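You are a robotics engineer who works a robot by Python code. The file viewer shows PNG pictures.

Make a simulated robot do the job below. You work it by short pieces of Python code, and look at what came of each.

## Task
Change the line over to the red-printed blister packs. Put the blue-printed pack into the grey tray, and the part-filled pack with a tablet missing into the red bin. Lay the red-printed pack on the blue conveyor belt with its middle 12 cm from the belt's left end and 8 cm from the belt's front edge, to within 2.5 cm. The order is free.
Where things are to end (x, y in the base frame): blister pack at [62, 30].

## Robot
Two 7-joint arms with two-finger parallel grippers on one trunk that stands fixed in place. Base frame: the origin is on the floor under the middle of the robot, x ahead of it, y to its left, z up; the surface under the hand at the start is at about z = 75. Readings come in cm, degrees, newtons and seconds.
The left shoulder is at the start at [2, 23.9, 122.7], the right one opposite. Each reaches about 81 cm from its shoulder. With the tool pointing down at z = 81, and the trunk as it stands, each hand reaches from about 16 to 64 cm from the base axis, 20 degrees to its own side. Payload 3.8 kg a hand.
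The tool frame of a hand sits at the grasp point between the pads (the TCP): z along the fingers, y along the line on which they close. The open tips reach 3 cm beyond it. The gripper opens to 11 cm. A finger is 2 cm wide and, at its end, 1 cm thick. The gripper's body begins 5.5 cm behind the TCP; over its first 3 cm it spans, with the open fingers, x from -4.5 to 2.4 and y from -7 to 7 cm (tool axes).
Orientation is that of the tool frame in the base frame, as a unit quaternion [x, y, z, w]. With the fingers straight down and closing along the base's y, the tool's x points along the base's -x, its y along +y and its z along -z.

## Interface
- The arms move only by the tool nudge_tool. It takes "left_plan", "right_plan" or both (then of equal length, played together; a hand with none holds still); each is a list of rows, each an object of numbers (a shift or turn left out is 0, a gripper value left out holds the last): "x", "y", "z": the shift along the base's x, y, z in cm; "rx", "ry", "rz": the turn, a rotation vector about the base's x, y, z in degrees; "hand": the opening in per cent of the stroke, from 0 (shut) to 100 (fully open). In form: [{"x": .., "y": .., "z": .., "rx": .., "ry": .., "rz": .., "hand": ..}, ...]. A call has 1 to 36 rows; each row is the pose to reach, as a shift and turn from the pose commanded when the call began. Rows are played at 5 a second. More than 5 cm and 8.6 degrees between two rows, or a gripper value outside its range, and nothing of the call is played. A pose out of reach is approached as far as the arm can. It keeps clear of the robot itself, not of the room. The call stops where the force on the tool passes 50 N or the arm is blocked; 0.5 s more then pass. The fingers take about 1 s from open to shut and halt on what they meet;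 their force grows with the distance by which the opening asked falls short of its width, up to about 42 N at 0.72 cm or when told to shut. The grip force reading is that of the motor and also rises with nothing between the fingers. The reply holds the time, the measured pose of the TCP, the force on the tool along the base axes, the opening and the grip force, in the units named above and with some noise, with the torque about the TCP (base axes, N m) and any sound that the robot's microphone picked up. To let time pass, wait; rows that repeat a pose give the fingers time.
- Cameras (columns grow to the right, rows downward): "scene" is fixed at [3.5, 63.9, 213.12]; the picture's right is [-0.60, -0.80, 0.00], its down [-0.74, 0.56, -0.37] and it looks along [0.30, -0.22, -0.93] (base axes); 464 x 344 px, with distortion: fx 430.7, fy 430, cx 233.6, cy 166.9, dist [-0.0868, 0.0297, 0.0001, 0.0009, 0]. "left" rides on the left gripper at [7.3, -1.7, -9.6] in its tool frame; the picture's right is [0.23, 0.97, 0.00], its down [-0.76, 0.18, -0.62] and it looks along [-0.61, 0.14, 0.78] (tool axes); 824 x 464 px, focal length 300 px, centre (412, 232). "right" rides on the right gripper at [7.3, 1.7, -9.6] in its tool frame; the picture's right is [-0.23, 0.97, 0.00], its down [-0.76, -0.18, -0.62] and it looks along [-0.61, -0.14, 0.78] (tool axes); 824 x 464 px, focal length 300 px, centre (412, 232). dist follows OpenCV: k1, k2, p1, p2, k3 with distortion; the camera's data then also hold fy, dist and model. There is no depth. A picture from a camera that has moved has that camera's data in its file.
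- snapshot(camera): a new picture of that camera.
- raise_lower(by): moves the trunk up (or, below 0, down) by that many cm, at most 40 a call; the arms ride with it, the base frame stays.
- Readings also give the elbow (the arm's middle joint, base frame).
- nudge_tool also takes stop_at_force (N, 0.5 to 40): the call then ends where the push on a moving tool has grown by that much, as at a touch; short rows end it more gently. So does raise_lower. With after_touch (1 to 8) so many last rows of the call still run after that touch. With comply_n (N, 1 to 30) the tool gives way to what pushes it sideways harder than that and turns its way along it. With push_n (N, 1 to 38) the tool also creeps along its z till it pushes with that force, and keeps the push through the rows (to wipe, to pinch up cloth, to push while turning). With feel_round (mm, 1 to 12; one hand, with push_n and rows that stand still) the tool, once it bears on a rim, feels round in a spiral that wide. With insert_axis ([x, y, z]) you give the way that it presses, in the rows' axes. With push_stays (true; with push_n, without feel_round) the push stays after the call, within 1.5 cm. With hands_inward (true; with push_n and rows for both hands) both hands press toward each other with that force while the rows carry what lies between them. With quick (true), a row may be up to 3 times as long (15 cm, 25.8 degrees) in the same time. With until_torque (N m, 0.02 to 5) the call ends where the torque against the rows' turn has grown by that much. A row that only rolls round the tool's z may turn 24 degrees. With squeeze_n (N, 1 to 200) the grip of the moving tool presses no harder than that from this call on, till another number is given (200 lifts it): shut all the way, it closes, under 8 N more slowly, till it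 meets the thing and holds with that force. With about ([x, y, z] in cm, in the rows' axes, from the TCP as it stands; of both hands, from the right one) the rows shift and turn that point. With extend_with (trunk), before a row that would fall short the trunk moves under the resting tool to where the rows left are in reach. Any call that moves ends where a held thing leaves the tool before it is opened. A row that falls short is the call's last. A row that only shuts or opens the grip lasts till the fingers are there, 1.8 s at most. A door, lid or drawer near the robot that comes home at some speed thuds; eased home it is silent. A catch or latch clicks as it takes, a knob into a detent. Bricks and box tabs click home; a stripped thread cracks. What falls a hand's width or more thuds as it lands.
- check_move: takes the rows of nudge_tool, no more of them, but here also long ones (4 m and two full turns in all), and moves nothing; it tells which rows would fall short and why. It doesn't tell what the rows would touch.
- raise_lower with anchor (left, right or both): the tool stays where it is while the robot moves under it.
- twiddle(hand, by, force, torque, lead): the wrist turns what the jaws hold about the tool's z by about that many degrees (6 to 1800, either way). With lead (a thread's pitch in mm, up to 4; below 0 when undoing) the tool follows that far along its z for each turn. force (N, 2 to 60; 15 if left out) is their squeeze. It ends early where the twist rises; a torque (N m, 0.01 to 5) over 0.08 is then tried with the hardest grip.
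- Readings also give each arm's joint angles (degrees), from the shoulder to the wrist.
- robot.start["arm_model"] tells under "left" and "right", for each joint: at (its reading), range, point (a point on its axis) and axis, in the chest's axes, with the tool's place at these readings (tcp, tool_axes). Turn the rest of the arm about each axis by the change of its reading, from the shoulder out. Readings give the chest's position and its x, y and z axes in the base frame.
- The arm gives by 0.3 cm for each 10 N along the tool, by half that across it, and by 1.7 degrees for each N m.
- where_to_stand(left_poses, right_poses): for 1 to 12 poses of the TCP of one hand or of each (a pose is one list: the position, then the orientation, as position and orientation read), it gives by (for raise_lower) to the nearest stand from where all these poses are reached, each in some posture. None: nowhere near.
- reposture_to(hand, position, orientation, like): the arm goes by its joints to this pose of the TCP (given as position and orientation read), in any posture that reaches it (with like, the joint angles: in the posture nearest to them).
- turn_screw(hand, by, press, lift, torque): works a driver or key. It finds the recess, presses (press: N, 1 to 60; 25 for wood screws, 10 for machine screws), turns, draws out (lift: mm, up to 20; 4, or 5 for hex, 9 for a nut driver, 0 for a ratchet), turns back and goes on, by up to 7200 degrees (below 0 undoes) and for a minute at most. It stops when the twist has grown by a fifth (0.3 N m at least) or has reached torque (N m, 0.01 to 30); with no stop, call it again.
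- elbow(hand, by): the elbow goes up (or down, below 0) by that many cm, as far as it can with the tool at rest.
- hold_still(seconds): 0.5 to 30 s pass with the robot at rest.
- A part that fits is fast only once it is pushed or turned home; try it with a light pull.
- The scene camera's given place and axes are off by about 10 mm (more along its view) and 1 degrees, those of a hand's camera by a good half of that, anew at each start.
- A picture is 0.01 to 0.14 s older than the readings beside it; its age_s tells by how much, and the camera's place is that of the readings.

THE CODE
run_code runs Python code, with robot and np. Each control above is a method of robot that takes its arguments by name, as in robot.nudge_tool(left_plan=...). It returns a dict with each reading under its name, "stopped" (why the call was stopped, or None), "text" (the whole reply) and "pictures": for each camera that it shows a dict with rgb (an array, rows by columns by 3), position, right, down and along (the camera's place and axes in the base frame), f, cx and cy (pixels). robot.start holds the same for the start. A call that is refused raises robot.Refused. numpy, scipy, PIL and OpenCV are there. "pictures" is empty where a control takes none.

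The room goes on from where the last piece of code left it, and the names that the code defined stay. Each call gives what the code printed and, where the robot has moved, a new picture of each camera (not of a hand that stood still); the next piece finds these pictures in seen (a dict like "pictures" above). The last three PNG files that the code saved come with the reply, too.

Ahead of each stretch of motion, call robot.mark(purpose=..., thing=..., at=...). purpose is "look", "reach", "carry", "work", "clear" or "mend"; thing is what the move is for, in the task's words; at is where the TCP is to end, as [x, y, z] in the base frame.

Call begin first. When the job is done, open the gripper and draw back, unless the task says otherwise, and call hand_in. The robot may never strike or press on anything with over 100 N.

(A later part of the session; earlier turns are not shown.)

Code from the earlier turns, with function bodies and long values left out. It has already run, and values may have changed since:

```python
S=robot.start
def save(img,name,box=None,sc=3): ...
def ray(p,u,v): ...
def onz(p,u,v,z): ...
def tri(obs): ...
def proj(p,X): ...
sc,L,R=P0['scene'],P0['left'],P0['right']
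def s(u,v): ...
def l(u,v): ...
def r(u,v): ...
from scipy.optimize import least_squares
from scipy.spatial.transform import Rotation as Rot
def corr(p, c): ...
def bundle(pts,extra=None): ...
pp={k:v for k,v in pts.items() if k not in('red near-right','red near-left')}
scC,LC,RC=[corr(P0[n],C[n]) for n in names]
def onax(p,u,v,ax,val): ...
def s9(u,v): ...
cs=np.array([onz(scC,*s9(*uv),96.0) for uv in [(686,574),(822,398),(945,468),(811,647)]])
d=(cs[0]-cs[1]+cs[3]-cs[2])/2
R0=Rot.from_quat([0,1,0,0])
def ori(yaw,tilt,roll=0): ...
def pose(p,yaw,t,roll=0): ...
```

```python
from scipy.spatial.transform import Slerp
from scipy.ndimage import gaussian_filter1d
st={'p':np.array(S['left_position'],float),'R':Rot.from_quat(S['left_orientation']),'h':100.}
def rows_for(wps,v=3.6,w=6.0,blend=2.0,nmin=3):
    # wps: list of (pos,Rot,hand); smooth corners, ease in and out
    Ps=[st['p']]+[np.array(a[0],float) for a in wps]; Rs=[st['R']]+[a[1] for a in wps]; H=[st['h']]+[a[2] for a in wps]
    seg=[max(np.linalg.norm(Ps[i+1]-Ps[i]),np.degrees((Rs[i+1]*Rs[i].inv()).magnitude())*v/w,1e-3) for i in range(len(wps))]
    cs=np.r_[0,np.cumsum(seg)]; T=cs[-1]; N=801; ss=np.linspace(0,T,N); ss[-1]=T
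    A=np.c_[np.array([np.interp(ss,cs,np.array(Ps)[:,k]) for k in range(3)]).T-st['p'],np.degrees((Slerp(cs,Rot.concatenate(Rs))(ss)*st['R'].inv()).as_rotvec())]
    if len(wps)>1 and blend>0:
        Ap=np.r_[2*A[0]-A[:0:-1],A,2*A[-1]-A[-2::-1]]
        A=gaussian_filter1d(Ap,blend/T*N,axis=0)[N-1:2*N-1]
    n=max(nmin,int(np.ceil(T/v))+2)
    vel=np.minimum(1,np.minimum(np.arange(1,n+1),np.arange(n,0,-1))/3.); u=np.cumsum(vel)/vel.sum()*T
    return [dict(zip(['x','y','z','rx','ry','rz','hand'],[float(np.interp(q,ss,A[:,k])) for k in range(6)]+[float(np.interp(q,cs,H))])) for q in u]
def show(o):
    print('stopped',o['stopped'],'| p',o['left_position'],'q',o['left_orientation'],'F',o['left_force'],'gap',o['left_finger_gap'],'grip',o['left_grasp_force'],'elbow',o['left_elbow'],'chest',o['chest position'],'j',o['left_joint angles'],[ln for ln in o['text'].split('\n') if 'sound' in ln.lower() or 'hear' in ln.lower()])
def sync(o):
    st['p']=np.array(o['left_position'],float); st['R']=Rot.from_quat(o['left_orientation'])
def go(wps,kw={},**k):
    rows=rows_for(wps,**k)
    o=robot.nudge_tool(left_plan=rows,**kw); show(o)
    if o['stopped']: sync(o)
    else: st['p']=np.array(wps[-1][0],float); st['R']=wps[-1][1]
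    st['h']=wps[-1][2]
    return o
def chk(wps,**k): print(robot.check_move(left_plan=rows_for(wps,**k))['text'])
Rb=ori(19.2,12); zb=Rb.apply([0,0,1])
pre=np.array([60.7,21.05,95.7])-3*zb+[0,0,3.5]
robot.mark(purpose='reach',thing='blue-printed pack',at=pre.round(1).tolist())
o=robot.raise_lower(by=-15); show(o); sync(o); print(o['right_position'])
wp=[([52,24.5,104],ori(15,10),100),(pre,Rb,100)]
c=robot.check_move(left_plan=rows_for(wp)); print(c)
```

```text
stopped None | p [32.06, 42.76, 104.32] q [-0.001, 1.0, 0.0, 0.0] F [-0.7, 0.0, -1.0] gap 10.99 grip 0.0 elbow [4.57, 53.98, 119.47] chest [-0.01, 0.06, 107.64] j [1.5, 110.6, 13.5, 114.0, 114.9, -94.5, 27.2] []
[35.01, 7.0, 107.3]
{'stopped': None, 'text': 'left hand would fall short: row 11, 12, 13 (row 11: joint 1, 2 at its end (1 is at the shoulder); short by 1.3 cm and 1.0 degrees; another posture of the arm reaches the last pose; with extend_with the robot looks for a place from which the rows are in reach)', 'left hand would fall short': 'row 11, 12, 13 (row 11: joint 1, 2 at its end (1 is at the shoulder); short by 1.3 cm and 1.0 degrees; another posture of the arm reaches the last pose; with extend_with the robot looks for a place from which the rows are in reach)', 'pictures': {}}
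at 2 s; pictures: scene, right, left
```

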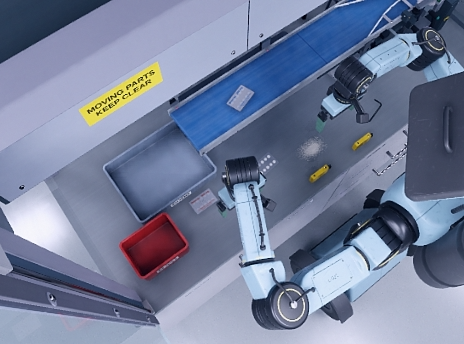

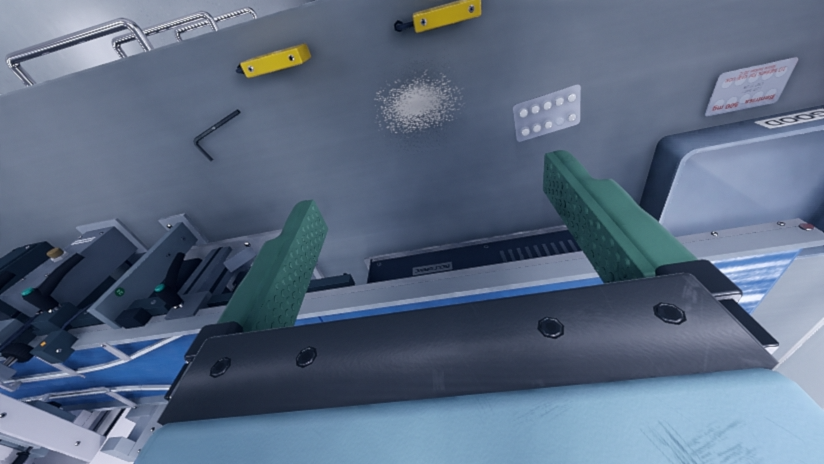

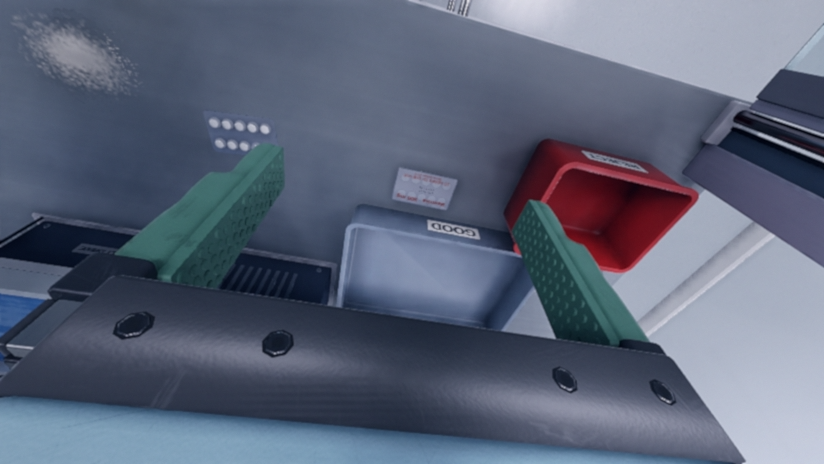

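```python
P1={k:dict(v,name=k) for k,v in seen.items()}
M=S['arm_model']['left']; q_at=np.array(M['at']); rng=np.array(M['range'])
def fk(q,chest):
    Rr=np.eye(3); t=np.zeros(3); J=[]
    for i in range(7):
        p=np.array(M['point'][i]); a=np.array(M['axis'][i]); a=a/np.linalg.norm(a)
        J.append(Rr@p+t+chest)
        Ri=Rot.from_rotvec(a*np.radians(q[i]-q_at[i])).as_matrix()
        t=t+Rr@(p-Ri@p); Rr=Rr@Ri
    return Rr@np.array(M['tcp'])+t+chest, Rot.from_matrix(Rr@np.array(M['tool_axes']).T), np.array(J)
def ik(p,Rt,q0,chest,ez=None,wq=0.003):
    def f(q):
        a,b,J=fk(q,chest)
        r_=list(a-p)+list(np.degrees((b*Rt.inv()).as_rotvec())*.5)+list((q-q0)*wq)
        if ez is not None: r_.append((J[3][2]-ez)*.3)
        return r_
    so=least_squares(f,np.clip(q0,rng[:,0]+1,rng[:,1]-1),bounds=(rng[:,0],rng[:,1])); return so.x,np.linalg.norm(so.fun[:6])
ch=np.array(o['chest position']); qc=np.array(o['left_joint angles'])
print(fk(qc,ch)[0])
np.set_printoptions(suppress=True,linewidth=200)
for ez in (108,113,118,122):
    q,e=ik(pre+[-1,0,2],Rb,np.array([100,25,-70,55,80,-70,30.]),ch,ez)
    print(ez,q.round(0),round(e,2))
    for u in np.linspace(0,1,9):
        a,b,J=fk(qc+(q-qc)*u,ch); print('   ',a.round(0),b.apply([0,0,1]).round(2),J[3].round(0),J[5].round(0))
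```

```text
[ 32.09623861  42.74661757 104.31966375]
108 [  87.   20.  -52.   64.   58. -114.   51.] 0.0
    [ 32.  43. 104.] [ 0.  0. -1.] [  5.  54. 120.] [ 32.  43. 123.]
    [ 34.  47. 103.] [ 0.09 -0.09 -0.99] [  4.  56. 114.] [ 32.  49. 121.]
    [36. 50. 99.] [ 0.14 -0.18 -0.97] [  5.  56. 108.] [ 33.  53. 118.]
    [39. 49. 96.] [ 0.16 -0.25 -0.95] [  9.  55. 103.] [ 36.  54. 114.]
    [44. 46. 94.] [ 0.15 -0.3  -0.94] [14. 53. 99.] [ 41.  52. 112.]
    [49. 41. 93.] [ 0.12 -0.29 -0.95] [20. 49. 98.] [ 47.  47. 111.]
    [54. 35. 95.] [ 0.1  -0.23 -0.97] [ 26.  45. 100.] [ 52.  39. 113.]
    [57. 28. 99.] [ 0.12 -0.11 -0.99] [ 30.  39. 103.] [ 55.  30. 117.]
    [ 59.  21. 104.] [ 0.2   0.07 -0.98] [ 33.  33. 108.] [ 55.  20. 123.]
113 [  99.   26.  -76.   64.   79. -103.   56.] 0.0
    [ 32.  43. 104.] [ 0.  0. -1.] [  5.  54. 120.] [ 32.  43. 123.]
    [ 33.  47. 102.] [ 0.07 -0.13 -0.99] [  4.  56. 114.] [ 32.  49. 121.]
    [36. 48. 99.] [ 0.12 -0.26 -0.96] [  5.  56. 108.] [ 33.  53. 117.]
    [39. 47. 95.] [ 0.12 -0.35 -0.93] [  9.  55. 104.] [ 37.  53. 113.]
    [44. 43. 93.] [ 0.1  -0.4  -0.91] [ 14.  53. 101.] [ 42.  51. 110.]
    [49. 38. 93.] [ 0.06 -0.39 -0.92] [ 20.  50. 101.] [ 48.  45. 110.]
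    [53. 31. 95.] [ 0.05 -0.3  -0.95] [ 25.  46. 103.] [ 52.  37. 113.]
    [57. 26. 98.] [ 0.09 -0.14 -0.99] [ 30.  41. 107.] [ 55.  28. 117.]
    [ 59.  21. 104.] [ 0.2   0.07 -0.98] [ 32.  35. 113.] [ 55.  20. 123.]
118 [ 111.   26. -100.   64.   97.  -91.   56.] 0.0
    [ 32.  43. 104.] [ 0.  0. -1.] [  5.  54. 120.] [ 32.  43. 123.]
    [ 33.  46. 101.] [ 0.06 -0.18 -0.98] [  3.  56. 114.] [ 32.  50. 120.]
    [36. 47. 97.] [ 0.1  -0.34 -0.94] [  5.  56. 108.] [ 34.  53. 115.]
    [40. 44. 94.] [ 0.09 -0.45 -0.89] [  9.  55. 104.] [ 38.  53. 111.]
    [44. 39. 92.] [ 0.05 -0.51 -0.86] [ 15.  53. 102.] [ 43.  49. 108.]
    [49. 33. 92.] [ 0.   -0.48 -0.88] [ 21.  50. 102.] [ 49.  42. 109.]
    [53. 27. 94.] [-0.01 -0.37 -0.93] [ 26.  46. 106.] [ 53.  34. 112.]
    [56. 23. 98.] [ 0.06 -0.18 -0.98] [ 29.  41. 111.] [ 55.  27. 117.]
    [ 59.  21. 104.] [ 0.2   0.07 -0.98] [ 30.  35. 118.] [ 55.  20. 123.]
122 [ 120.   23. -120.   64.  112.  -81.   54.] 0.0
    [ 32.  43. 104.] [ 0.  0. -1.] [  5.  54. 120.] [ 32.  43. 123.]
    [ 33.  46. 101.] [ 0.05 -0.23 -0.97] [  3.  56. 113.] [ 32.  50. 119.]
    [36. 45. 96.] [ 0.08 -0.42 -0.91] [  5.  56. 108.] [ 34.  53. 114.]
    [40. 41. 93.] [ 0.05 -0.55 -0.83] [ 10.  55. 103.] [ 39.  51. 109.]
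    [45. 35. 91.] [-0.01 -0.6  -0.8 ] [ 16.  53. 102.] [ 45.  46. 106.]
    [49. 28. 91.] [-0.07 -0.56 -0.83] [ 22.  49. 104.] [ 50.  39. 107.]
    [52. 23. 93.] [-0.07 -0.42 -0.9 ] [ 27.  45. 108.] [ 54.  31. 110.]
    [56. 21. 97.] [ 0.01 -0.21 -0.98] [ 30.  39. 115.] [ 55.  25. 116.]
    [ 59.  21. 104.] [ 0.2   0.07 -0.98] [ 29.  34. 122.] [ 55.  20. 123.]
at 2 s; pictures: none, as the robot has not moved
```

```python
for tgt,yaw,t in (([44,34,105],8,6),([47,33,106],10,8)):
  for ez in (104,110,116):
    q,e=ik(np.array(tgt,float),ori(yaw,t),np.array([80,55,-60,95,90,-100,30.]),ch,ez)
    print(tgt,ez,q.round(0),round(e,2))
    for u in np.linspace(0,1,5)[1:]:
        a,b,J=fk(qc+(q-qc)*u,ch); print('   ',a.round(0),b.apply([0,0,1]).round(2),J[3].round(0),J[5].round(0))
```

```text
[44, 34, 105] 104 [  88.   58.  -59.  101.   90. -115.   50.] 0.54
    [ 32.  46. 102.] [ 0.05 -0.12 -0.99] [  3.  56. 112.] [ 31.  49. 121.]
    [35. 45. 99.] [ 0.06 -0.2  -0.98] [  7.  56. 106.] [ 34.  49. 118.]
    [ 40.  40. 100.] [ 0.06 -0.17 -0.98] [ 14.  54. 105.] [ 38.  43. 119.]
    [ 44.  34. 105.] [ 0.11  0.01 -0.99] [ 21.  50. 109.] [ 42.  34. 123.]
[44, 34, 105] 110 [  93.   58.  -65.  100.   92. -113.   50.] 0.0
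    [ 32.  46. 102.] [ 0.05 -0.13 -0.99] [  3.  56. 112.] [ 31.  49. 121.]
    [35. 45. 99.] [ 0.06 -0.22 -0.97] [  7.  56. 107.] [ 34.  49. 118.]
    [ 40.  40. 100.] [ 0.05 -0.18 -0.98] [ 14.  54. 105.] [ 39.  43. 119.]
    [ 44.  34. 105.] [ 0.1   0.01 -0.99] [ 21.  50. 110.] [ 42.  34. 124.]
[44, 34, 105] 116 [ 118.   60.  -98.  100.  102. -100.   48.] 0.0
    [ 32.  46. 101.] [ 0.06 -0.19 -0.98] [  3.  56. 112.] [ 31.  49. 120.]
    [36. 43. 98.] [ 0.06 -0.31 -0.95] [  7.  56. 107.] [ 34.  48. 116.]
    [ 41.  37. 100.] [ 0.04 -0.25 -0.97] [ 14.  54. 108.] [ 40.  42. 118.]
    [ 44.  34. 105.] [ 0.1   0.01 -0.99] [ 19.  50. 116.] [ 42.  34. 124.]
[47, 33, 106] 104 [  90.   53.  -59.   95.   86. -115.   50.] 0.59
    [ 33.  47. 102.] [ 0.07 -0.13 -0.99] [  3.  56. 112.] [ 31.  49. 121.]
    [36. 45. 99.] [ 0.09 -0.21 -0.97] [  8.  56. 106.] [ 35.  49. 118.]
    [ 42.  40. 100.] [ 0.09 -0.18 -0.98] [ 16.  53. 104.] [ 40.  43. 119.]
    [ 47.  33. 106.] [ 0.15  0.02 -0.99] [ 24.  48. 109.] [ 44.  33. 124.]
[47, 33, 106] 110 [  93.   53.  -62.   94.   87. -114.   50.] 0.0
    [ 33.  47. 102.] [ 0.07 -0.14 -0.99] [  3.  56. 112.] [ 31.  49. 120.]
    [36. 45. 99.] [ 0.08 -0.23 -0.97] [  8.  56. 106.] [ 35.  50. 117.]
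    [ 42.  40. 100.] [ 0.08 -0.19 -0.98] [ 16.  53. 105.] [ 41.  43. 119.]
    [ 47.  33. 106.] [ 0.14  0.02 -0.99] [ 24.  48. 110.] [ 44.  33. 125.]
[47, 33, 106] 116 [ 114.   56.  -93.   94.   99. -101.   49.] 0.0
    [ 33.  46. 101.] [ 0.07 -0.2  -0.98] [  3.  56. 112.] [ 31.  50. 119.]
    [37. 43. 98.] [ 0.08 -0.32 -0.94] [  8.  56. 106.] [ 36.  49. 116.]
    [ 43.  37. 100.] [ 0.06 -0.26 -0.96] [ 16.  53. 108.] [ 42.  42. 118.]
    [ 47.  33. 106.] [ 0.14  0.02 -0.99] [ 21.  49. 116.] [ 44.  33. 125.]
at 2 s; pictures: none, as the robot has not moved
```

```python
for tgt,yaw,t in (([44,34,107],10,10),([42,36,106],10,10),([44,38,106],12,12),([46,37,106],12,12)):
  for ez in (109,112):
    q,e=ik(np.array(tgt,float),ori(yaw,t),np.array([80,55,-60,95,90,-100,30.]),ch,ez)
    path=np.array([fk(qc+(q-qc)*u,ch)[0] for u in np.linspace(0,1,21)])
    print(tgt,ez,q.round(0),round(e,2),'minz',path[:,2].min().round(1),'maxy',path[:,1].max().round(1))
```

```text
[44, 34, 107] 109 [  92.   58.  -60.  102.   89. -115.   52.] 0.11 minz 100.2 maxy 46.4
[44, 34, 107] 112 [ 100.   60.  -71.  102.   93. -110.   52.] 0.0 minz 100.0 maxy 46.2
[42, 36, 106] 109 [  89.   63.  -57.  106.   90. -115.   51.] 0.0 minz 100.6 maxy 46.2
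[42, 36, 106] 112 [ 103.   65.  -75.  106.   95. -108.   51.] 0.0 minz 100.2 maxy 46.1
[44, 38, 106] 109 [  89.   63.  -58.  102.   86. -113.   48.] 0.0 minz 100.5 maxy 47.2
[44, 38, 106] 112 [ 103.   65.  -76.  102.   92. -106.   48.] 0.0 minz 100.0 maxy 46.9
[46, 37, 106] 109 [  89.   59.  -58.   98.   84. -113.   47.] 0.0 minz 99.9 maxy 47.5
[46, 37, 106] 112 [ 102.   62.  -75.   98.   90. -106.   48.] 0.0 minz 99.4 maxy 47.1
at 2 s; pictures: none, as the robot has not moved
```

```python
tgt=[42,36,106]
q,e=ik(np.array(tgt,float),ori(10,10),np.array([80,55,-60,95,90,-100,30.]),ch,112)
o=robot.reposture_to(hand='left',position=tgt,orientation=ori(10,10).as_quat().tolist(),like=q.round(1).tolist()); show(o); sync(o)
wp=[([53,24.5,104.5],ori(17,12),100),(pre,Rb,100)]
chk(wp)
# look ahead over the whole job
def chk_long(wps):
    rows=[]
    for p,Rr in wps:
        d=np.array(p,float)-st['p']; rv=np.degrees((Rr*st['R'].inv()).as_rotvec())
        rows.append(dict(zip(['x','y','z','rx','ry','rz'],map(float,np.r_[d,rv]))))
    print(robot.check_move(left_plan=rows)['text'])
chk_long([(pre,Rb),(pre-[0,0,3.7],Rb),(pre+[0,0,1],Rb),([57,53,102],ori(5,12)),([57,53.5,79.2],ori(5,12)),([56,53.5,89],ori(5,12)),([45,49,89],ori(0,12)),([45.5,47.7,78.5],ori(0,12)),([44,47,102],ori(0,12)),([61,30,102],ori(0,12)),([61.4,30,98.5],ori(0,12)),([60,30,103],ori(0,12)),([45,25,102],ori(6,0)),([44,23.3,78.5],ori(6,0)),([43,25,90],ori(6,0)),([41.5,67.5,90],ori(0,5,5)),([41.5,68.5,80.5],ori(0,5,5))])
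```

```text
stopped None | p [42.17, 36.02, 106.05] q [-0.087, 0.992, 0.008, 0.089] F [-0.1, -0.4, 0.0] gap 10.99 grip 0.0 elbow [17.86, 51.87, 111.35] chest [-0.03, -0.02, 107.49] j [101.1, 65.2, -72.2, 105.8, 94.3, -109.0, 51.0] []
every row is in reach
every row is in reach
at 6 s; pictures: scene, left
```

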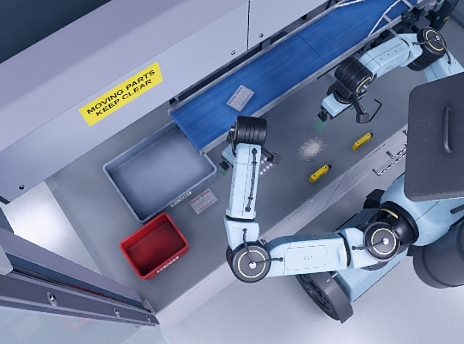

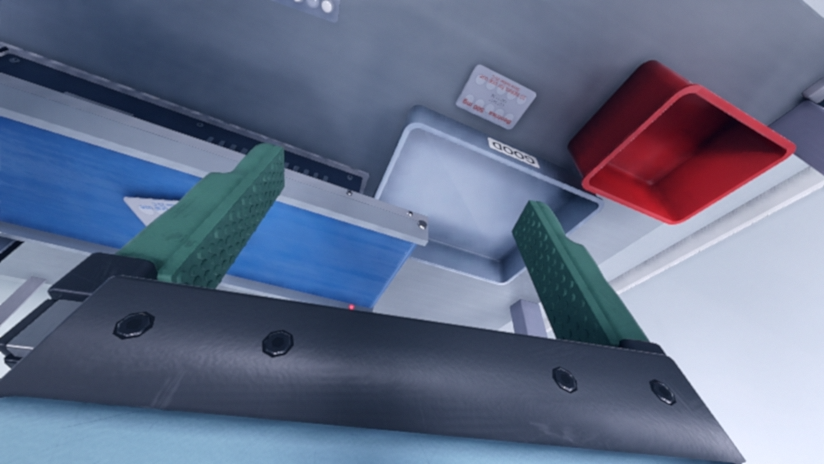

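```python
P2={k:dict(v,name=k) for k,v in seen.items()}
st['p']=np.array(tgt,float); st['R']=ori(10,10)
o=go(wp)
```

```text
stopped None | p [60.04, 20.83, 102.14] q [-0.167, 0.98, 0.02, 0.104] F [0.0, -0.3, -0.4] gap 10.99 grip 0.1 elbow [32.16, 34.78, 112.43] chest [0.01, -0.06, 107.73] j [97.9, 24.8, -79.0, 62.5, 79.4, -99.5, 55.3] []
at 8 s; pictures: scene, left
```

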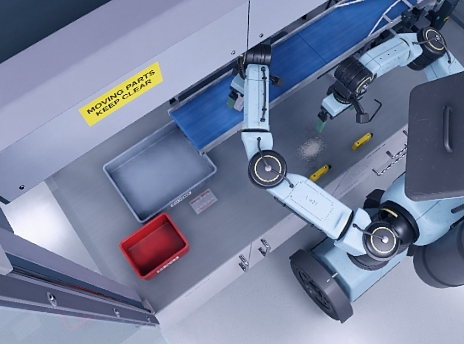

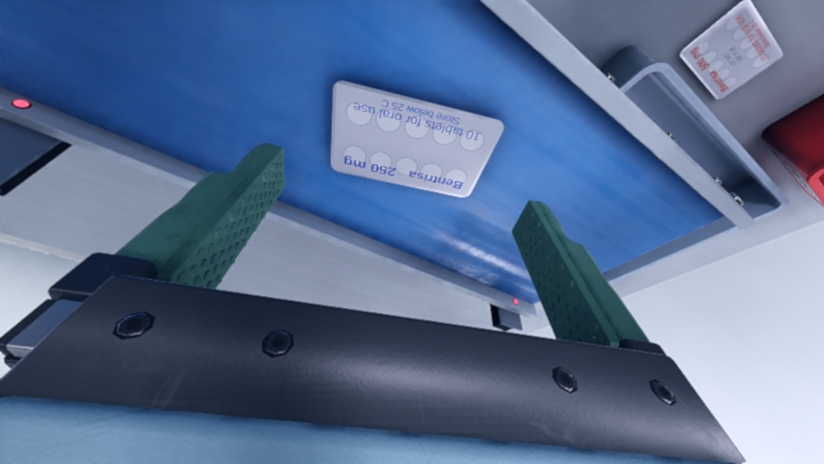

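```python
P3={k:dict(v,name=k) for k,v in seen.items()}; o3=o
save(P3['left']['rgb'],'a.png',box=(240,60,580,260),sc=4)
save(P2['left']['rgb'],'b.png',box=(320,40,660,330),sc=4)
save(P3['left']['rgb'],'c.png',box=(584,0,824,240),sc=4)
```

```text
at 8 s; pictures: a.png, b.png, c.png
```

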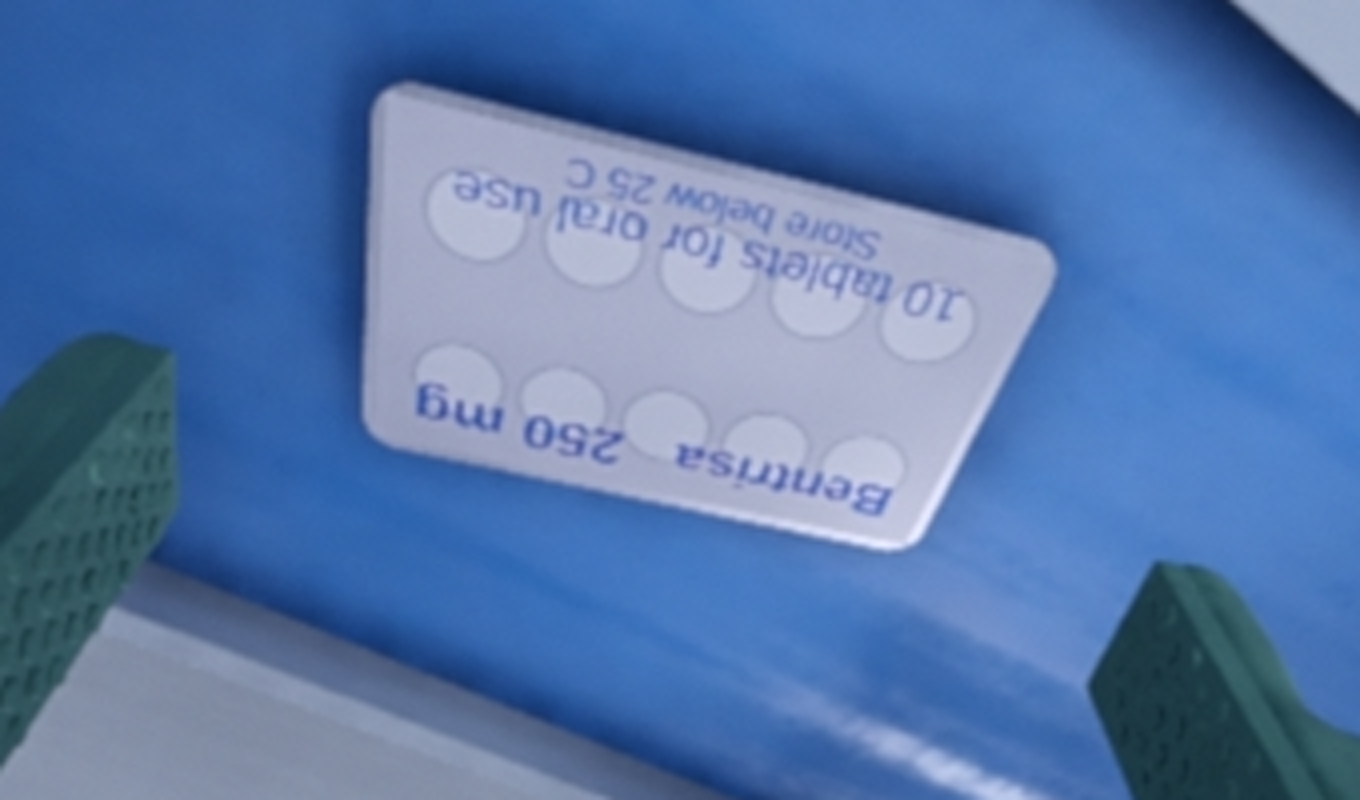

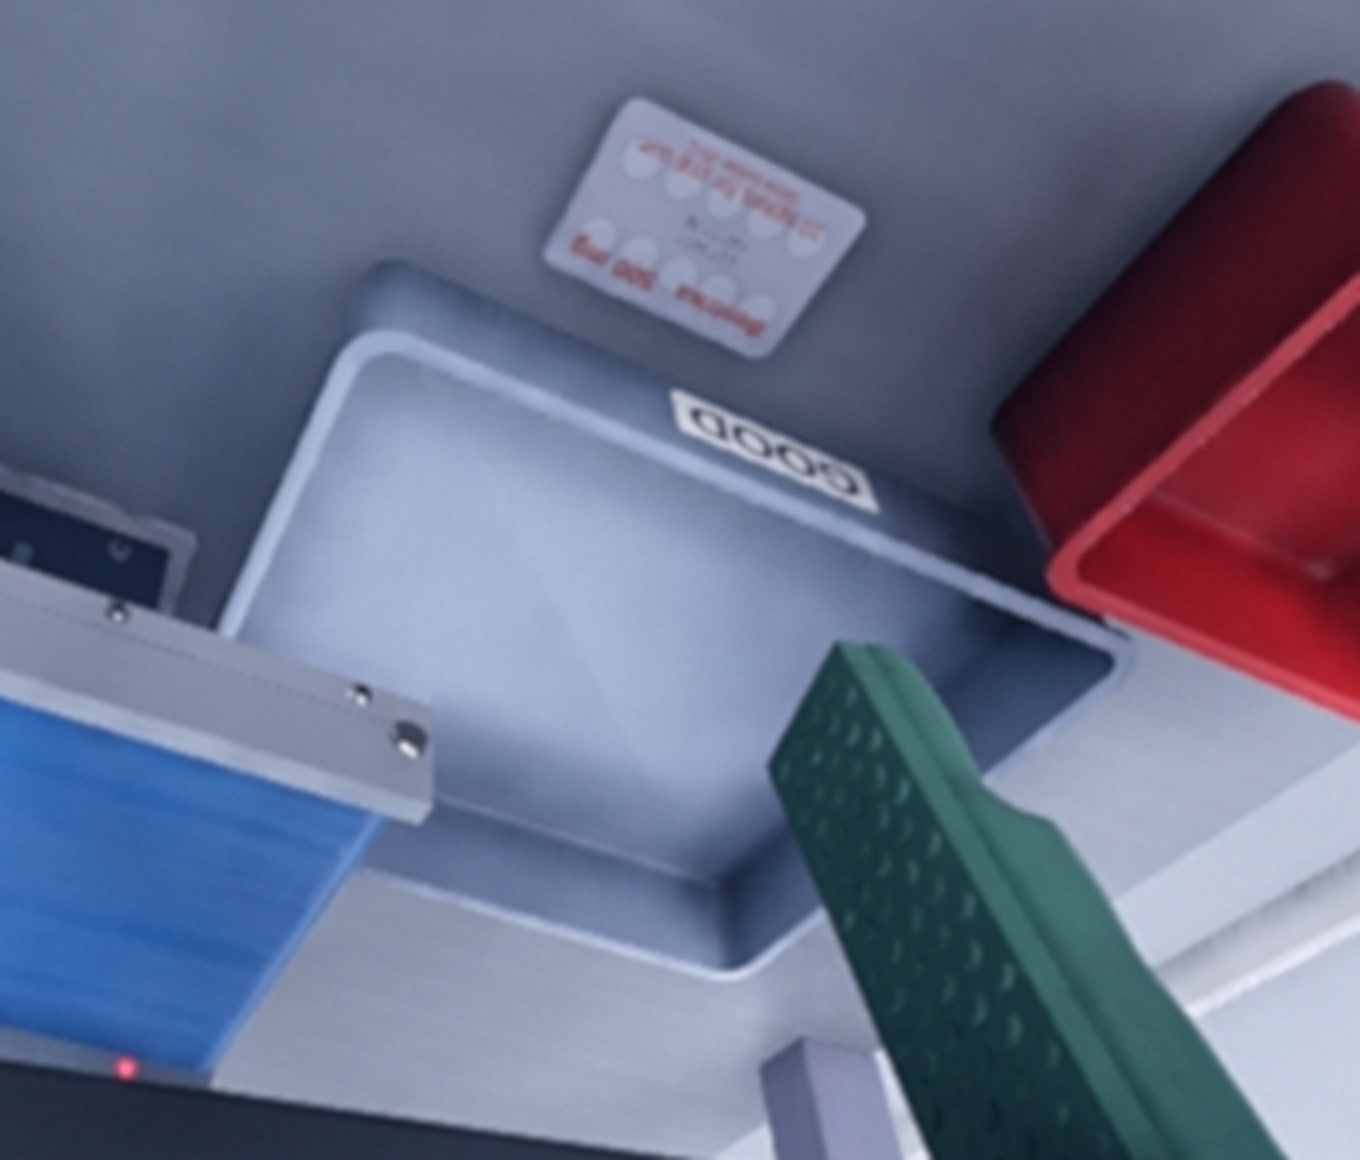

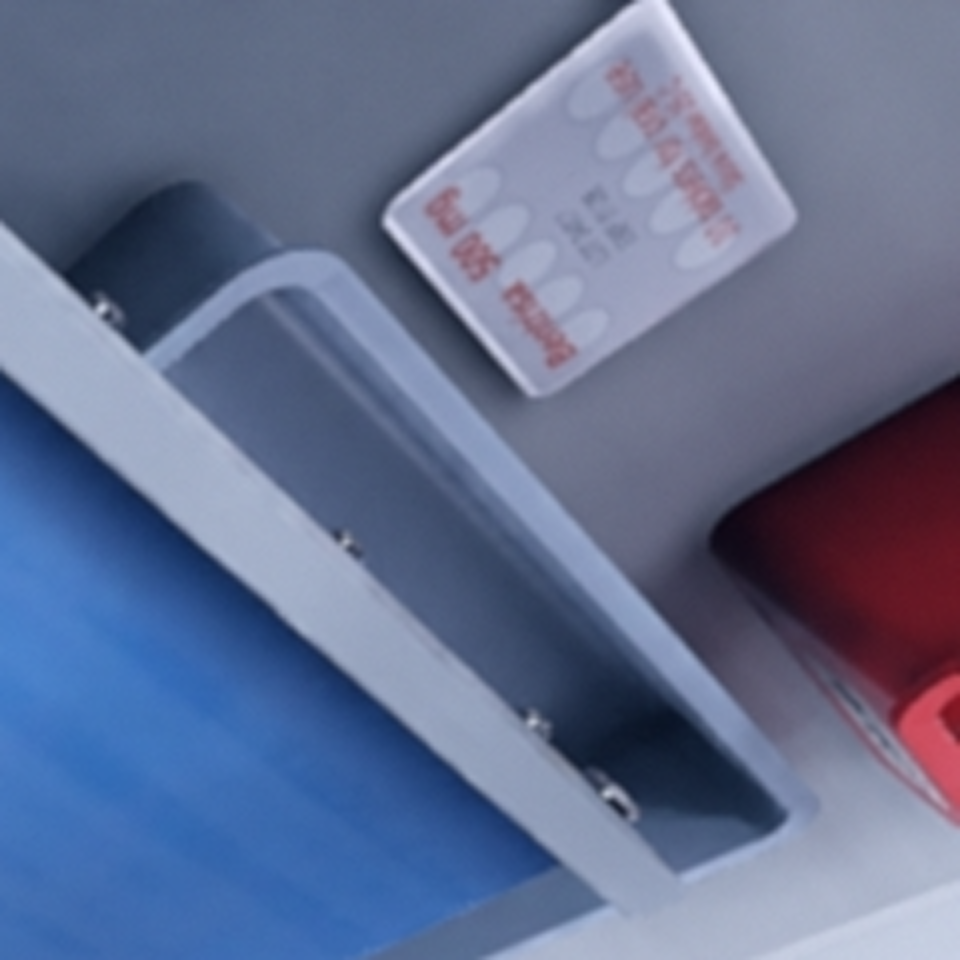

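```python
def mk(p,x0,y0,k): return lambda u,v:(p,x0+(u+.5)/k-.5,y0+(v+.5)/k-.5)
a3=mk(P3['left'],240,60,4); b2=mk(P2['left'],320,40,4); c3=mk(P3['left'],584,0,4); s9_=mk(sc,150,40,9)
pp['blue far-left']=[l(179,649),s9_(686,574),a3(912,558)]
pp['blue far-right']=[r(417,898),s9_(822,398),a3(360,443)]
pp['blue near-right']=[r(378,822),s9_(945,468),a3(372,71),(P2['left'],121.5,196.5)]
pp['blue near-left']=[s9_(811,647),a3(1069,249)]
pp['red nr3']+=[b2(632,91)]
pp['red nl3']+=[b2(871,214),c3(803,221)]
pp['red far-left']+=[b2(763,363),c3(533,404)]
pp['red far-right']+=[b2(539,260),c3(378,218)]
pp['screw']+=[b2(407,738),c3(618,797)]
pp['led']+=[(P3['left'],21,103)]
pp['led2']=[s9_(240,611),b2(126,1068),(P3['left'],515.5,301)]
pp['tray far-left']+=[b2(735,980)]
pp['tray near-left']+=[b2(1135,652),c3(815,812)]
pp['bin far-right']+=[b2(1052,580)]
pp['bin far-left']+=[(P2['left'],674,223)]
pp['bin near-left']+=[(P2['left'],795,147)]
pp['bin near-right']+=[(P2['left'],693,86)]
pp.pop('belt front-left',None)
T3=np.array(o3['left_position']); R3=Rot.from_quat(o3['left_orientation'])
tips=[(a3(176,352),[1,-5.5,3]),(a3(178,500),[-1,-5.5,3]),(a3(1158,562),[1,5.5,3]),(a3(1088,688),[-1,5.5,3])]
for (p,u,v),t in tips: print(proj(p,T3+R3.apply(t))-[u,v])
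def extra(X,C):
    out=[]
    for i in (0,2):
        out+=list(sum(proj(corr(p,C['left']),T3+R3.apply(t))-[u,v] for (p,u,v),t in tips[i:i+2])/2/2.5)
    for g in ('blue','red','part'):
        z=np.array([X[k][2] for k in X if k.startswith(g)]); out+=list((z-z.mean())/.05)
    return out
C,X,so=bundle(pp,extra)
print({k:v.round(2) for k,v in C.items()},so.cost)
for k in X: print(k,X[k].round(2),[ (proj(corr(p,C[p['name']]),X[k])-[u,v]).round(1).tolist() for p,u,v in pp[k]])
for g in ('blue','red','part'): print(g,np.mean([X[k] for k in X if k.startswith(g)],0))
for (p,u,v),t in tips: print(proj(corr(p,C['left']),T3+R3.apply(t))-[u,v])
```

```text
[19.0249947  -1.99922621]
[18.33013674  0.22716829]
[ 4.47056874 -5.51593444]
[ 4.15057654 -5.31689712]
{'scene': array([-0.65, -0.53, -0.03,  0.05, -0.93,  0.29]), 'left': array([ 0.53, -0.22,  0.7 ,  0.18, -0.13,  0.1 ]), 'right': array([-0.41, -0.03, -0.31,  0.2 ,  0.31, -0.23])} 43.52876388000732
part near-right [41.78 18.9  74.87] [[-0.2, -0.4], [0.5, 0.4]]
part near-left [40.94 27.42 74.87] [[-0.1, 0.2], [0.0, -0.2]]
part far-left [46.3  27.98 74.88] [[0.4, 0.1], [-0.4, -0.1]]
part far-right [47.28 19.4  74.88] [[0.1, -0.3], [0.0, 0.3]]
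red far-left [48.99 52.57 75.46] [[-0.1, 0.2], [0.2, 0.1], [-0.7, 1.2], [-0.8, -0.2], [0.3, -0.0]]
red far-right [48.92 43.95 75.46] [[0.9, 0.4], [-0.2, 0.1], [-0.1, 0.2], [-0.4, 0.0], [0.1, -0.3]]
red nr3 [43.42 43.98 75.46] [[0.2, -0.2], [0.5, 0.4], [0.4, 0.6], [-0.4, -0.1]]
red nl3 [43.48 52.56 75.46] [[0.8, 0.8], [-0.4, -0.1], [0.4, 0.8], [-0.5, -0.2], [0.2, 0.1]]
screw [52.97 41.56 94.08] [[0.3, 0.6], [0.3, -0.3], [-0.4, -0.1], [-0.0, -0.2]]
tray far-left [74.6  68.78 81.27] [[-0.3, 1.0], [-0.3, -0.5], [-0.0, 0.8], [0.1, 0.2]]
tray near-right [50.34 38.56 81.42] [[0.1, -1.0], [0.2, 0.8]]
tray near-left [50.64 68.85 80.72] [[0.7, 1.7], [1.3, -1.1], [0.5, -0.8], [-0.3, -0.1]]
bin far-right [48.11 60.8  83.84] [[0.2, -0.6], [0.4, -0.8], [-0.7, -0.7], [-1.2, 0.3]]
bin far-left [48.3  78.06 83.27] [[-0.4, -0.8], [-0.3, 0.3], [0.1, 0.6]]
bin near-left [34.95 77.49 83.51] [[0.0, -0.7], [-0.5, -0.6], [-0.0, 0.2]]
bin near-right [35.   60.53 84.28] [[0.9, 0.8], [0.5, -0.8], [-0.2, -0.6]]
blue far-left [62.14 26.16 95.26] [[0.7, 0.1], [-0.5, -0.3], [-0.2, -0.5]]
blue far-right [64.98 17.91 95.23] [[-0.4, 0.2], [-0.3, -0.4], [0.2, -0.1]]
blue near-right [59.76 16.17 95.19] [[-0.9, -0.2], [0.3, 0.1], [0.7, 1.1], [-2.0, -0.9]]
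led [69.85  2.88 95.23] [[-0.0, -0.2], [0.4, -0.1], [0.0, 0.1]]
blue near-left [56.94 24.37 95.22] [[0.1, 0.1], [0.0, 0.0]]
led2 [70.44 39.31 95.07] [[-0.1, 0.1], [-0.1, -0.1], [0.0, 0.1]]
blue [60.95381752 21.15293038 95.22421286]
red [46.20305216 48.2644119  75.46044956]
part [44.07489729 23.42441479 74.87558039]
[ 0.74750781 -0.3132507 ]
[1.74792481 3.79663045]
[-0.21203696 -1.99924571]
[-0.8598023  -0.51136809]
at 8 s; pictures: none, as the robot has not moved
```

```python
def touch(xy,Rr,zexp,F=2.5,over=0.7,slow=0.8):
    p0=st['p']; zs=[]; z=p0[2]
    while z>zexp-over:
        z-= 0.5 if z-0.4>zexp+slow else 0.15
        zs.append(z)
    rv=np.degrees((Rr*st['R'].inv()).as_rotvec()); rows=[]
    for i,z in enumerate(zs):
        u=min(1,(i+1)/4)
        rows.append(dict(x=float((xy[0]-p0[0])*u),y=float((xy[1]-p0[1])*u),z=float(z-p0[2]),rx=float(rv[0]*u),ry=float(rv[1]*u),rz=float(rv[2]*u)))
    o=robot.nudge_tool(left_plan=rows,stop_at_force=F); show(o); sync(o); return o
robot.mark(purpose='reach',thing='blue-printed pack',at=[60.4,21.0,97.8])
o=touch([60.43,20.97],Rb,97.75)
print(o['text'])
```

```text
stopped stopped in row 14 (left hand): the force on the tool changed by as much as was asked; the commanded pose now lies on the row's line, as far along as the tool got | p [60.4, 21.01, 97.96] q [-0.167, 0.98, 0.019, 0.104] F [-0.3, 0.3, 0.4] gap 10.99 grip 0.1 elbow [32.16, 35.4, 110.23] chest [0.02, -0.07, 107.73] j [93.6, 26.2, -79.2, 64.9, 77.3, -96.1, 56.4] []
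time_s: 11.7
left_position: [60.4, 21.01, 97.96]
left_orientation: [-0.167, 0.98, 0.019, 0.104]
left_force: [-0.3, 0.3, 0.4]
left_moment: [-0.01, 0.01, -0.02]
left_finger_gap: 10.99
left_grasp_force: 0.1
left_joint angles: [93.6, 26.2, -79.2, 64.9, 77.3, -96.1, 56.4]
left_elbow: [32.16, 35.4, 110.23]
right_position: [35.02, 6.98, 107.25]
right_orientation: [0.0, 1.0, 0.0, -0.001]
right_force: [-0.1, 0.5, 0.3]
right_moment: [-0.02, -0.02, -0.02]
right_finger_gap: 11.01
right_grasp_force: 0.0
right_joint angles: [104.4, 0.4, -72.4, 87.7, -75.6, 107.7, -88.1]
right_elbow: [32.85, -21.25, 116.58]
left joints allow a turn about the tool's z of: [220.0, -120.0]
trunk travel left (down, up): [-17.4, 39.6]
chest position: [0.02, -0.07, 107.73]
chest axes: [[1.0, 0.0, 0.0001], [0.0, 1.0, 0.0], [-0.0001, 0.0, 1.0]]
stopped in row 14 (left hand): the force on the tool changed by as much as was asked; the commanded pose now lies on the row's line, as far along as the tool got
at 12 s; pictures: scene, left
```

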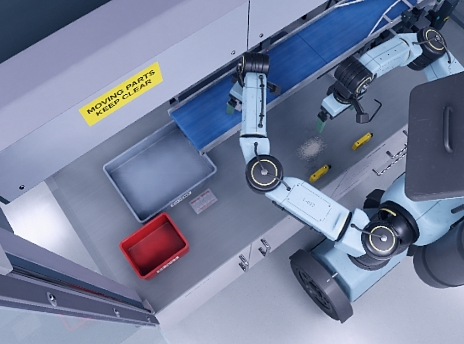

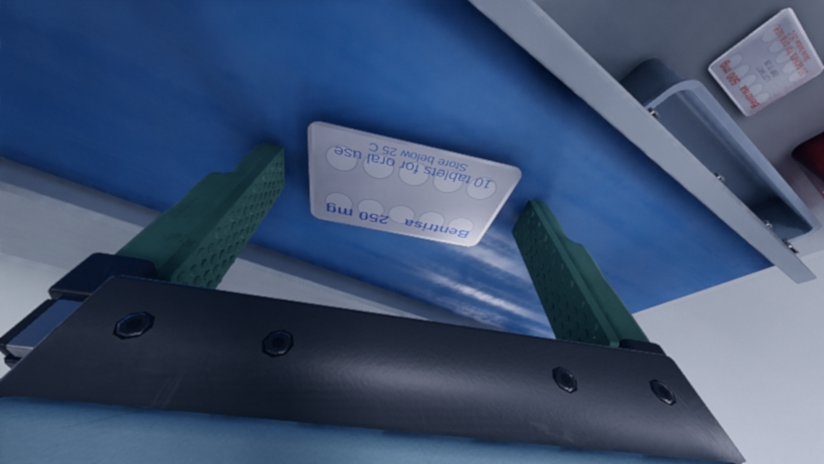

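```python
o=robot.nudge_tool(left_plan=[dict(hand=0)],squeeze_n=7); show(o); st['h']=0.
```

```text
stopped None | p [60.43, 21.04, 97.96] q [-0.167, 0.98, 0.019, 0.104] F [0.0, 0.2, 0.1] gap 8.53 grip 9.9 elbow [32.16, 35.4, 110.23] chest [0.03, -0.07, 107.73] j [93.6, 26.1, -79.2, 64.8, 77.3, -96.0, 56.3] []
at 14 s; pictures: scene, left
```

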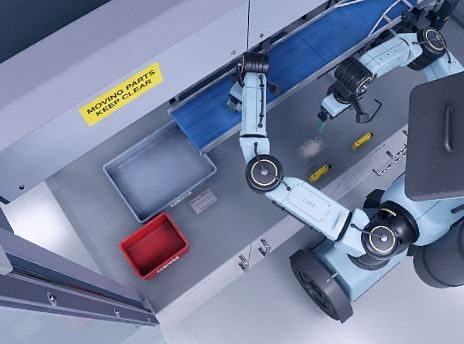

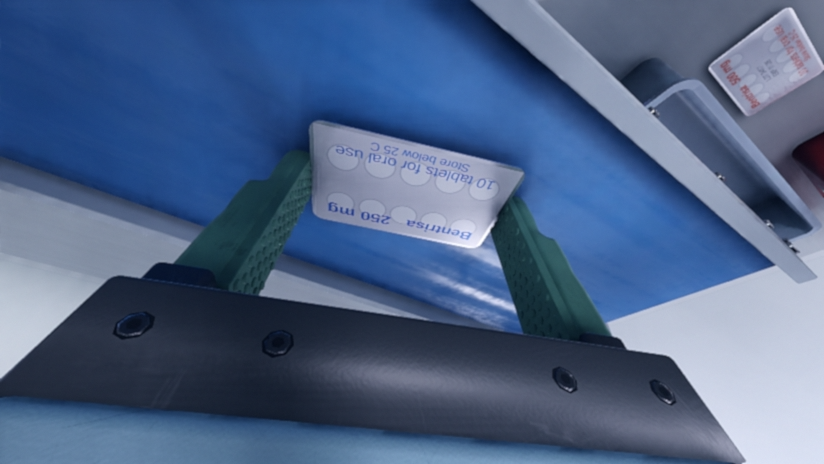

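```python
Rt=ori(4,12)
wp=[([60.2,21.0,102.5],Rb,0),([58,53.5,102],Rt,0),([57.5,54,81],Rt,0)]
c=robot.check_move(left_plan=rows_for(wp[:2]+[([57.5,54,77.8],Rt,0)],blend=2.5))['text']; print(c)
if c.startswith('every'):
    robot.mark(purpose='carry',thing='blue-printed pack',at=[57.5,54,78.5])
    o=go(wp,blend=2.5)
```

```text
every row is in reach
stopped None | p [57.46, 53.86, 80.99] q [-0.035, 0.994, 0.002, 0.104] F [0.6, -0.1, 0.0] gap 8.53 grip 9.6 elbow [24.91, 46.36, 102.5] chest [-0.13, 0.16, 107.81] j [75.1, 49.1, -75.0, 41.4, 82.2, -73.2, -4.8] []
at 18 s; pictures: scene, left
```

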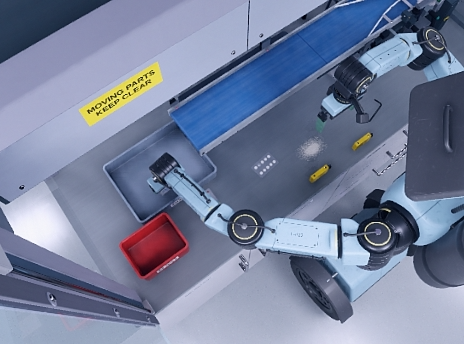

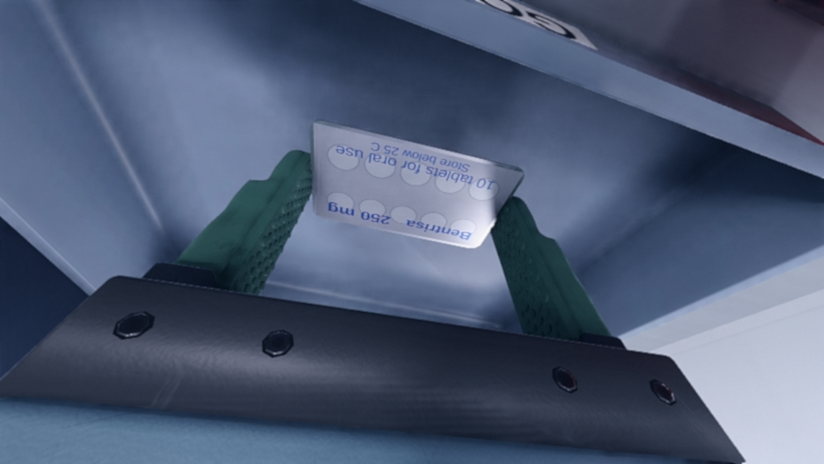

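```python
o=touch([57.5,54],Rt,78.5,over=0.7,slow=0.7)
```

```text
stopped stopped in row 11 (left hand): the force on the tool changed by as much as was asked; the commanded pose now lies on the row's line, as far along as the tool got | p [57.55, 54.02, 78.65] q [-0.035, 0.994, 0.002, 0.104] F [-0.2, 0.7, 0.6] gap 8.53 grip 9.8 elbow [25.05, 45.61, 101.79] chest [-0.12, 0.16, 107.81] j [72.8, 47.2, -74.3, 37.8, 82.3, -70.7, -6.7] []
at 21 s; pictures: scene, left
```

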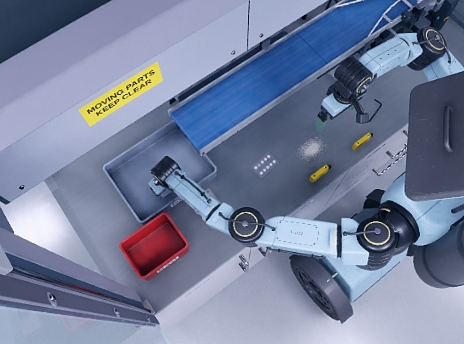

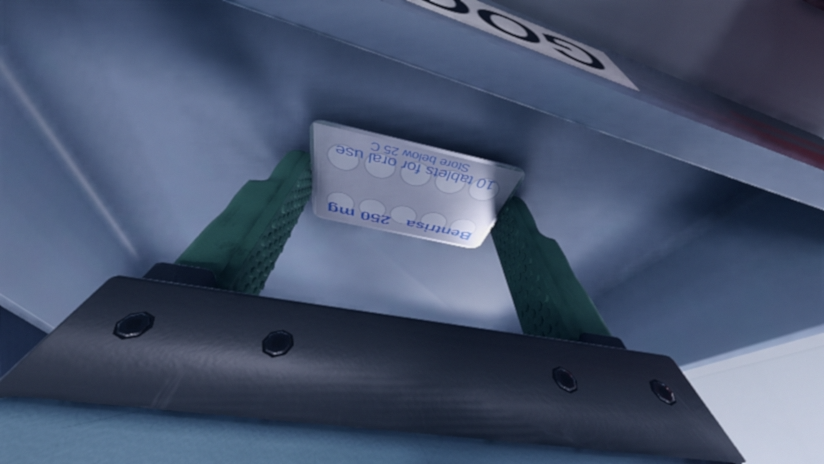

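```python
robot.mark(purpose='clear',thing='blue-printed pack',at=st['p'].round(1).tolist())
o=robot.nudge_tool(left_plan=[dict(hand=100)]); show(o); st['h']=100.
Rr_=ori(-0.4,12)
wp=[([56.8,54,88.5],Rt,100),([46,51,88.5],Rr_,100),([45.65,48.26,82],Rr_,100)]
c=robot.check_move(left_plan=rows_for(wp,v=3))['text']; print(c)
if c.startswith('every') and o['left_finger_gap']>10:
    robot.mark(purpose='reach',thing='red-printed pack',at=[45.7,48.3,78.2])
    o=go(wp,v=3)
```

```text
stopped None | p [57.55, 54.01, 78.66] q [-0.035, 0.994, 0.002, 0.104] F [-0.1, -0.9, -0.1] gap 11.02 grip 0.1 elbow [25.05, 45.61, 101.79] chest [-0.12, 0.16, 107.81] j [72.8, 47.2, -74.3, 37.8, 82.3, -70.7, -6.7] []
every row is in reach
stopped None | p [45.55, 48.31, 81.92] q [0.004, 0.995, 0.0, 0.103] F [0.2, -0.1, -0.3] gap 11.02 grip 0.1 elbow [12.56, 54.27, 104.47] chest [-0.12, 0.16, 107.79] j [68.3, 74.9, -76.1, 92.5, 80.5, -72.0, 17.6] []
at 24 s; pictures: scene, left
```

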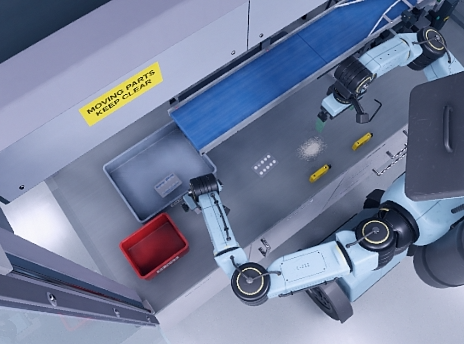

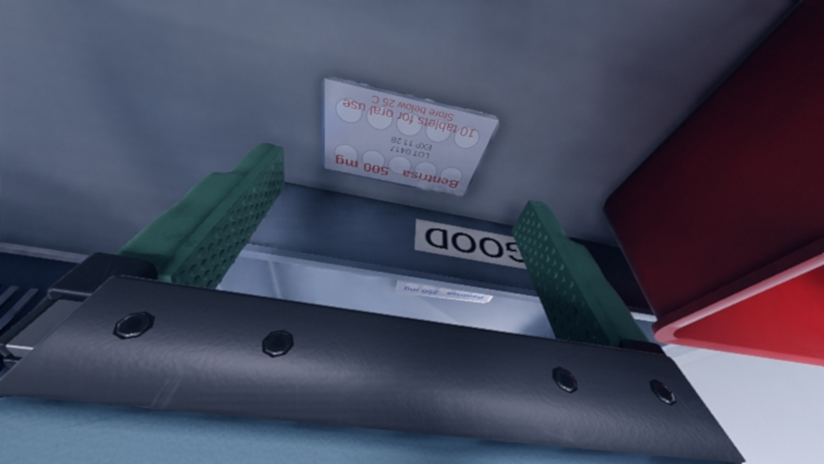

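```python
P4={k:dict(v,name=k) for k,v in seen.items()}
def packpose(p,uvs,z):
    pc=corr(p,C['left']); c=np.array([onz(pc,u,v,z) for u,v in uvs]) # nr,nl,fl,fr
    d=(c[1]-c[0]+c[2]-c[3])/2; e=(c[3]-c[0]+c[2]-c[1])/2
    print('mid',c.mean(0).round(2),'len',np.linalg.norm(d).round(2),np.linalg.norm(e).round(2),'yaw',np.degrees(np.arctan2(-d[0],d[1])).round(1),np.degrees(np.arctan2(e[1],e[0])).round(1))
for z in (75.4,75.6,75.8): packpose(P4['left'],[(323.5,76.5),(500,118),(464,196),(323.5,168.5)],z)
save(P4['left']['rgb'],'a.png',box=(240,60,580,260),sc=4)
```

```text
mid [46.25 48.04 75.4 ] len 8.58 5.34 yaw 0.0 0.0
mid [46.11 48.02 75.6 ] len 8.45 5.26 yaw 0.0 0.0
mid [45.98 48.01 75.8 ] len 8.33 5.19 yaw 0.0 0.0
at 24 s; pictures: a.png
```

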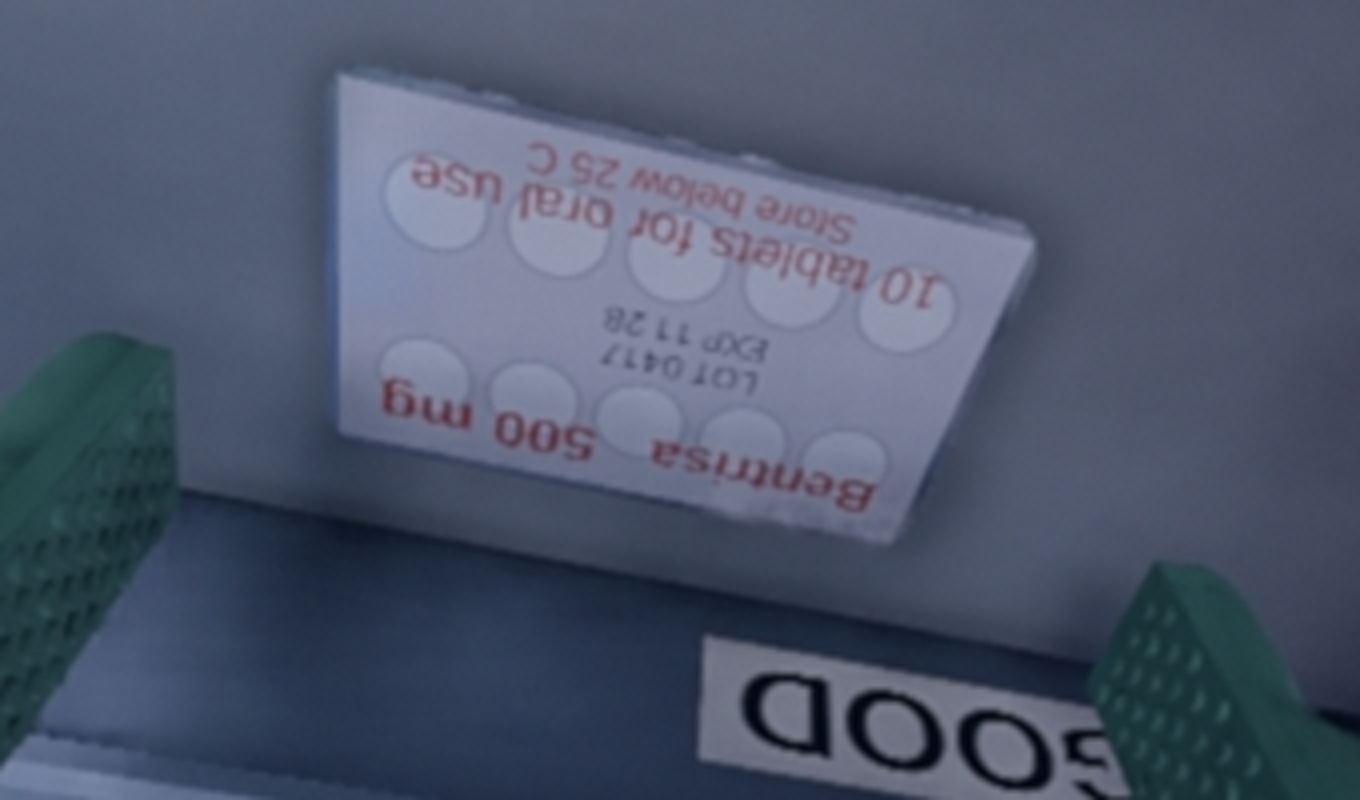

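```python
Rr_=ori(0,12)
o=touch([45.62,48.0],Rr_,78.15,over=0.6,slow=0.6)
if o['stopped'] and abs(o['left_position'][2]-78.15)<0.3:
    o=robot.nudge_tool(left_plan=[dict(hand=0)],squeeze_n=7); show(o); st['h']=0.
```

```text
stopped stopped in row 13 (left hand): the force on the tool changed by as much as was asked; the commanded pose now lies on the row's line, as far along as the tool got | p [45.58, 47.84, 78.09] q [0.004, 0.995, 0.0, 0.103] F [0.7, 0.6, 0.7] gap 11.02 grip 0.1 elbow [13.04, 53.83, 103.34] chest [-0.12, 0.16, 107.79] j [64.4, 73.3, -77.3, 90.9, 78.8, -67.0, 18.2] []
stopped None | p [45.57, 47.83, 78.1] q [0.001, 0.995, 0.001, 0.103] F [-0.3, 0.1, -0.2] gap 8.53 grip 10.2 elbow [13.04, 53.83, 103.34] chest [-0.12, 0.16, 107.79] j [64.4, 73.3, -77.3, 91.0, 78.7, -67.1, 18.7] []
at 29 s; pictures: scene, left
```

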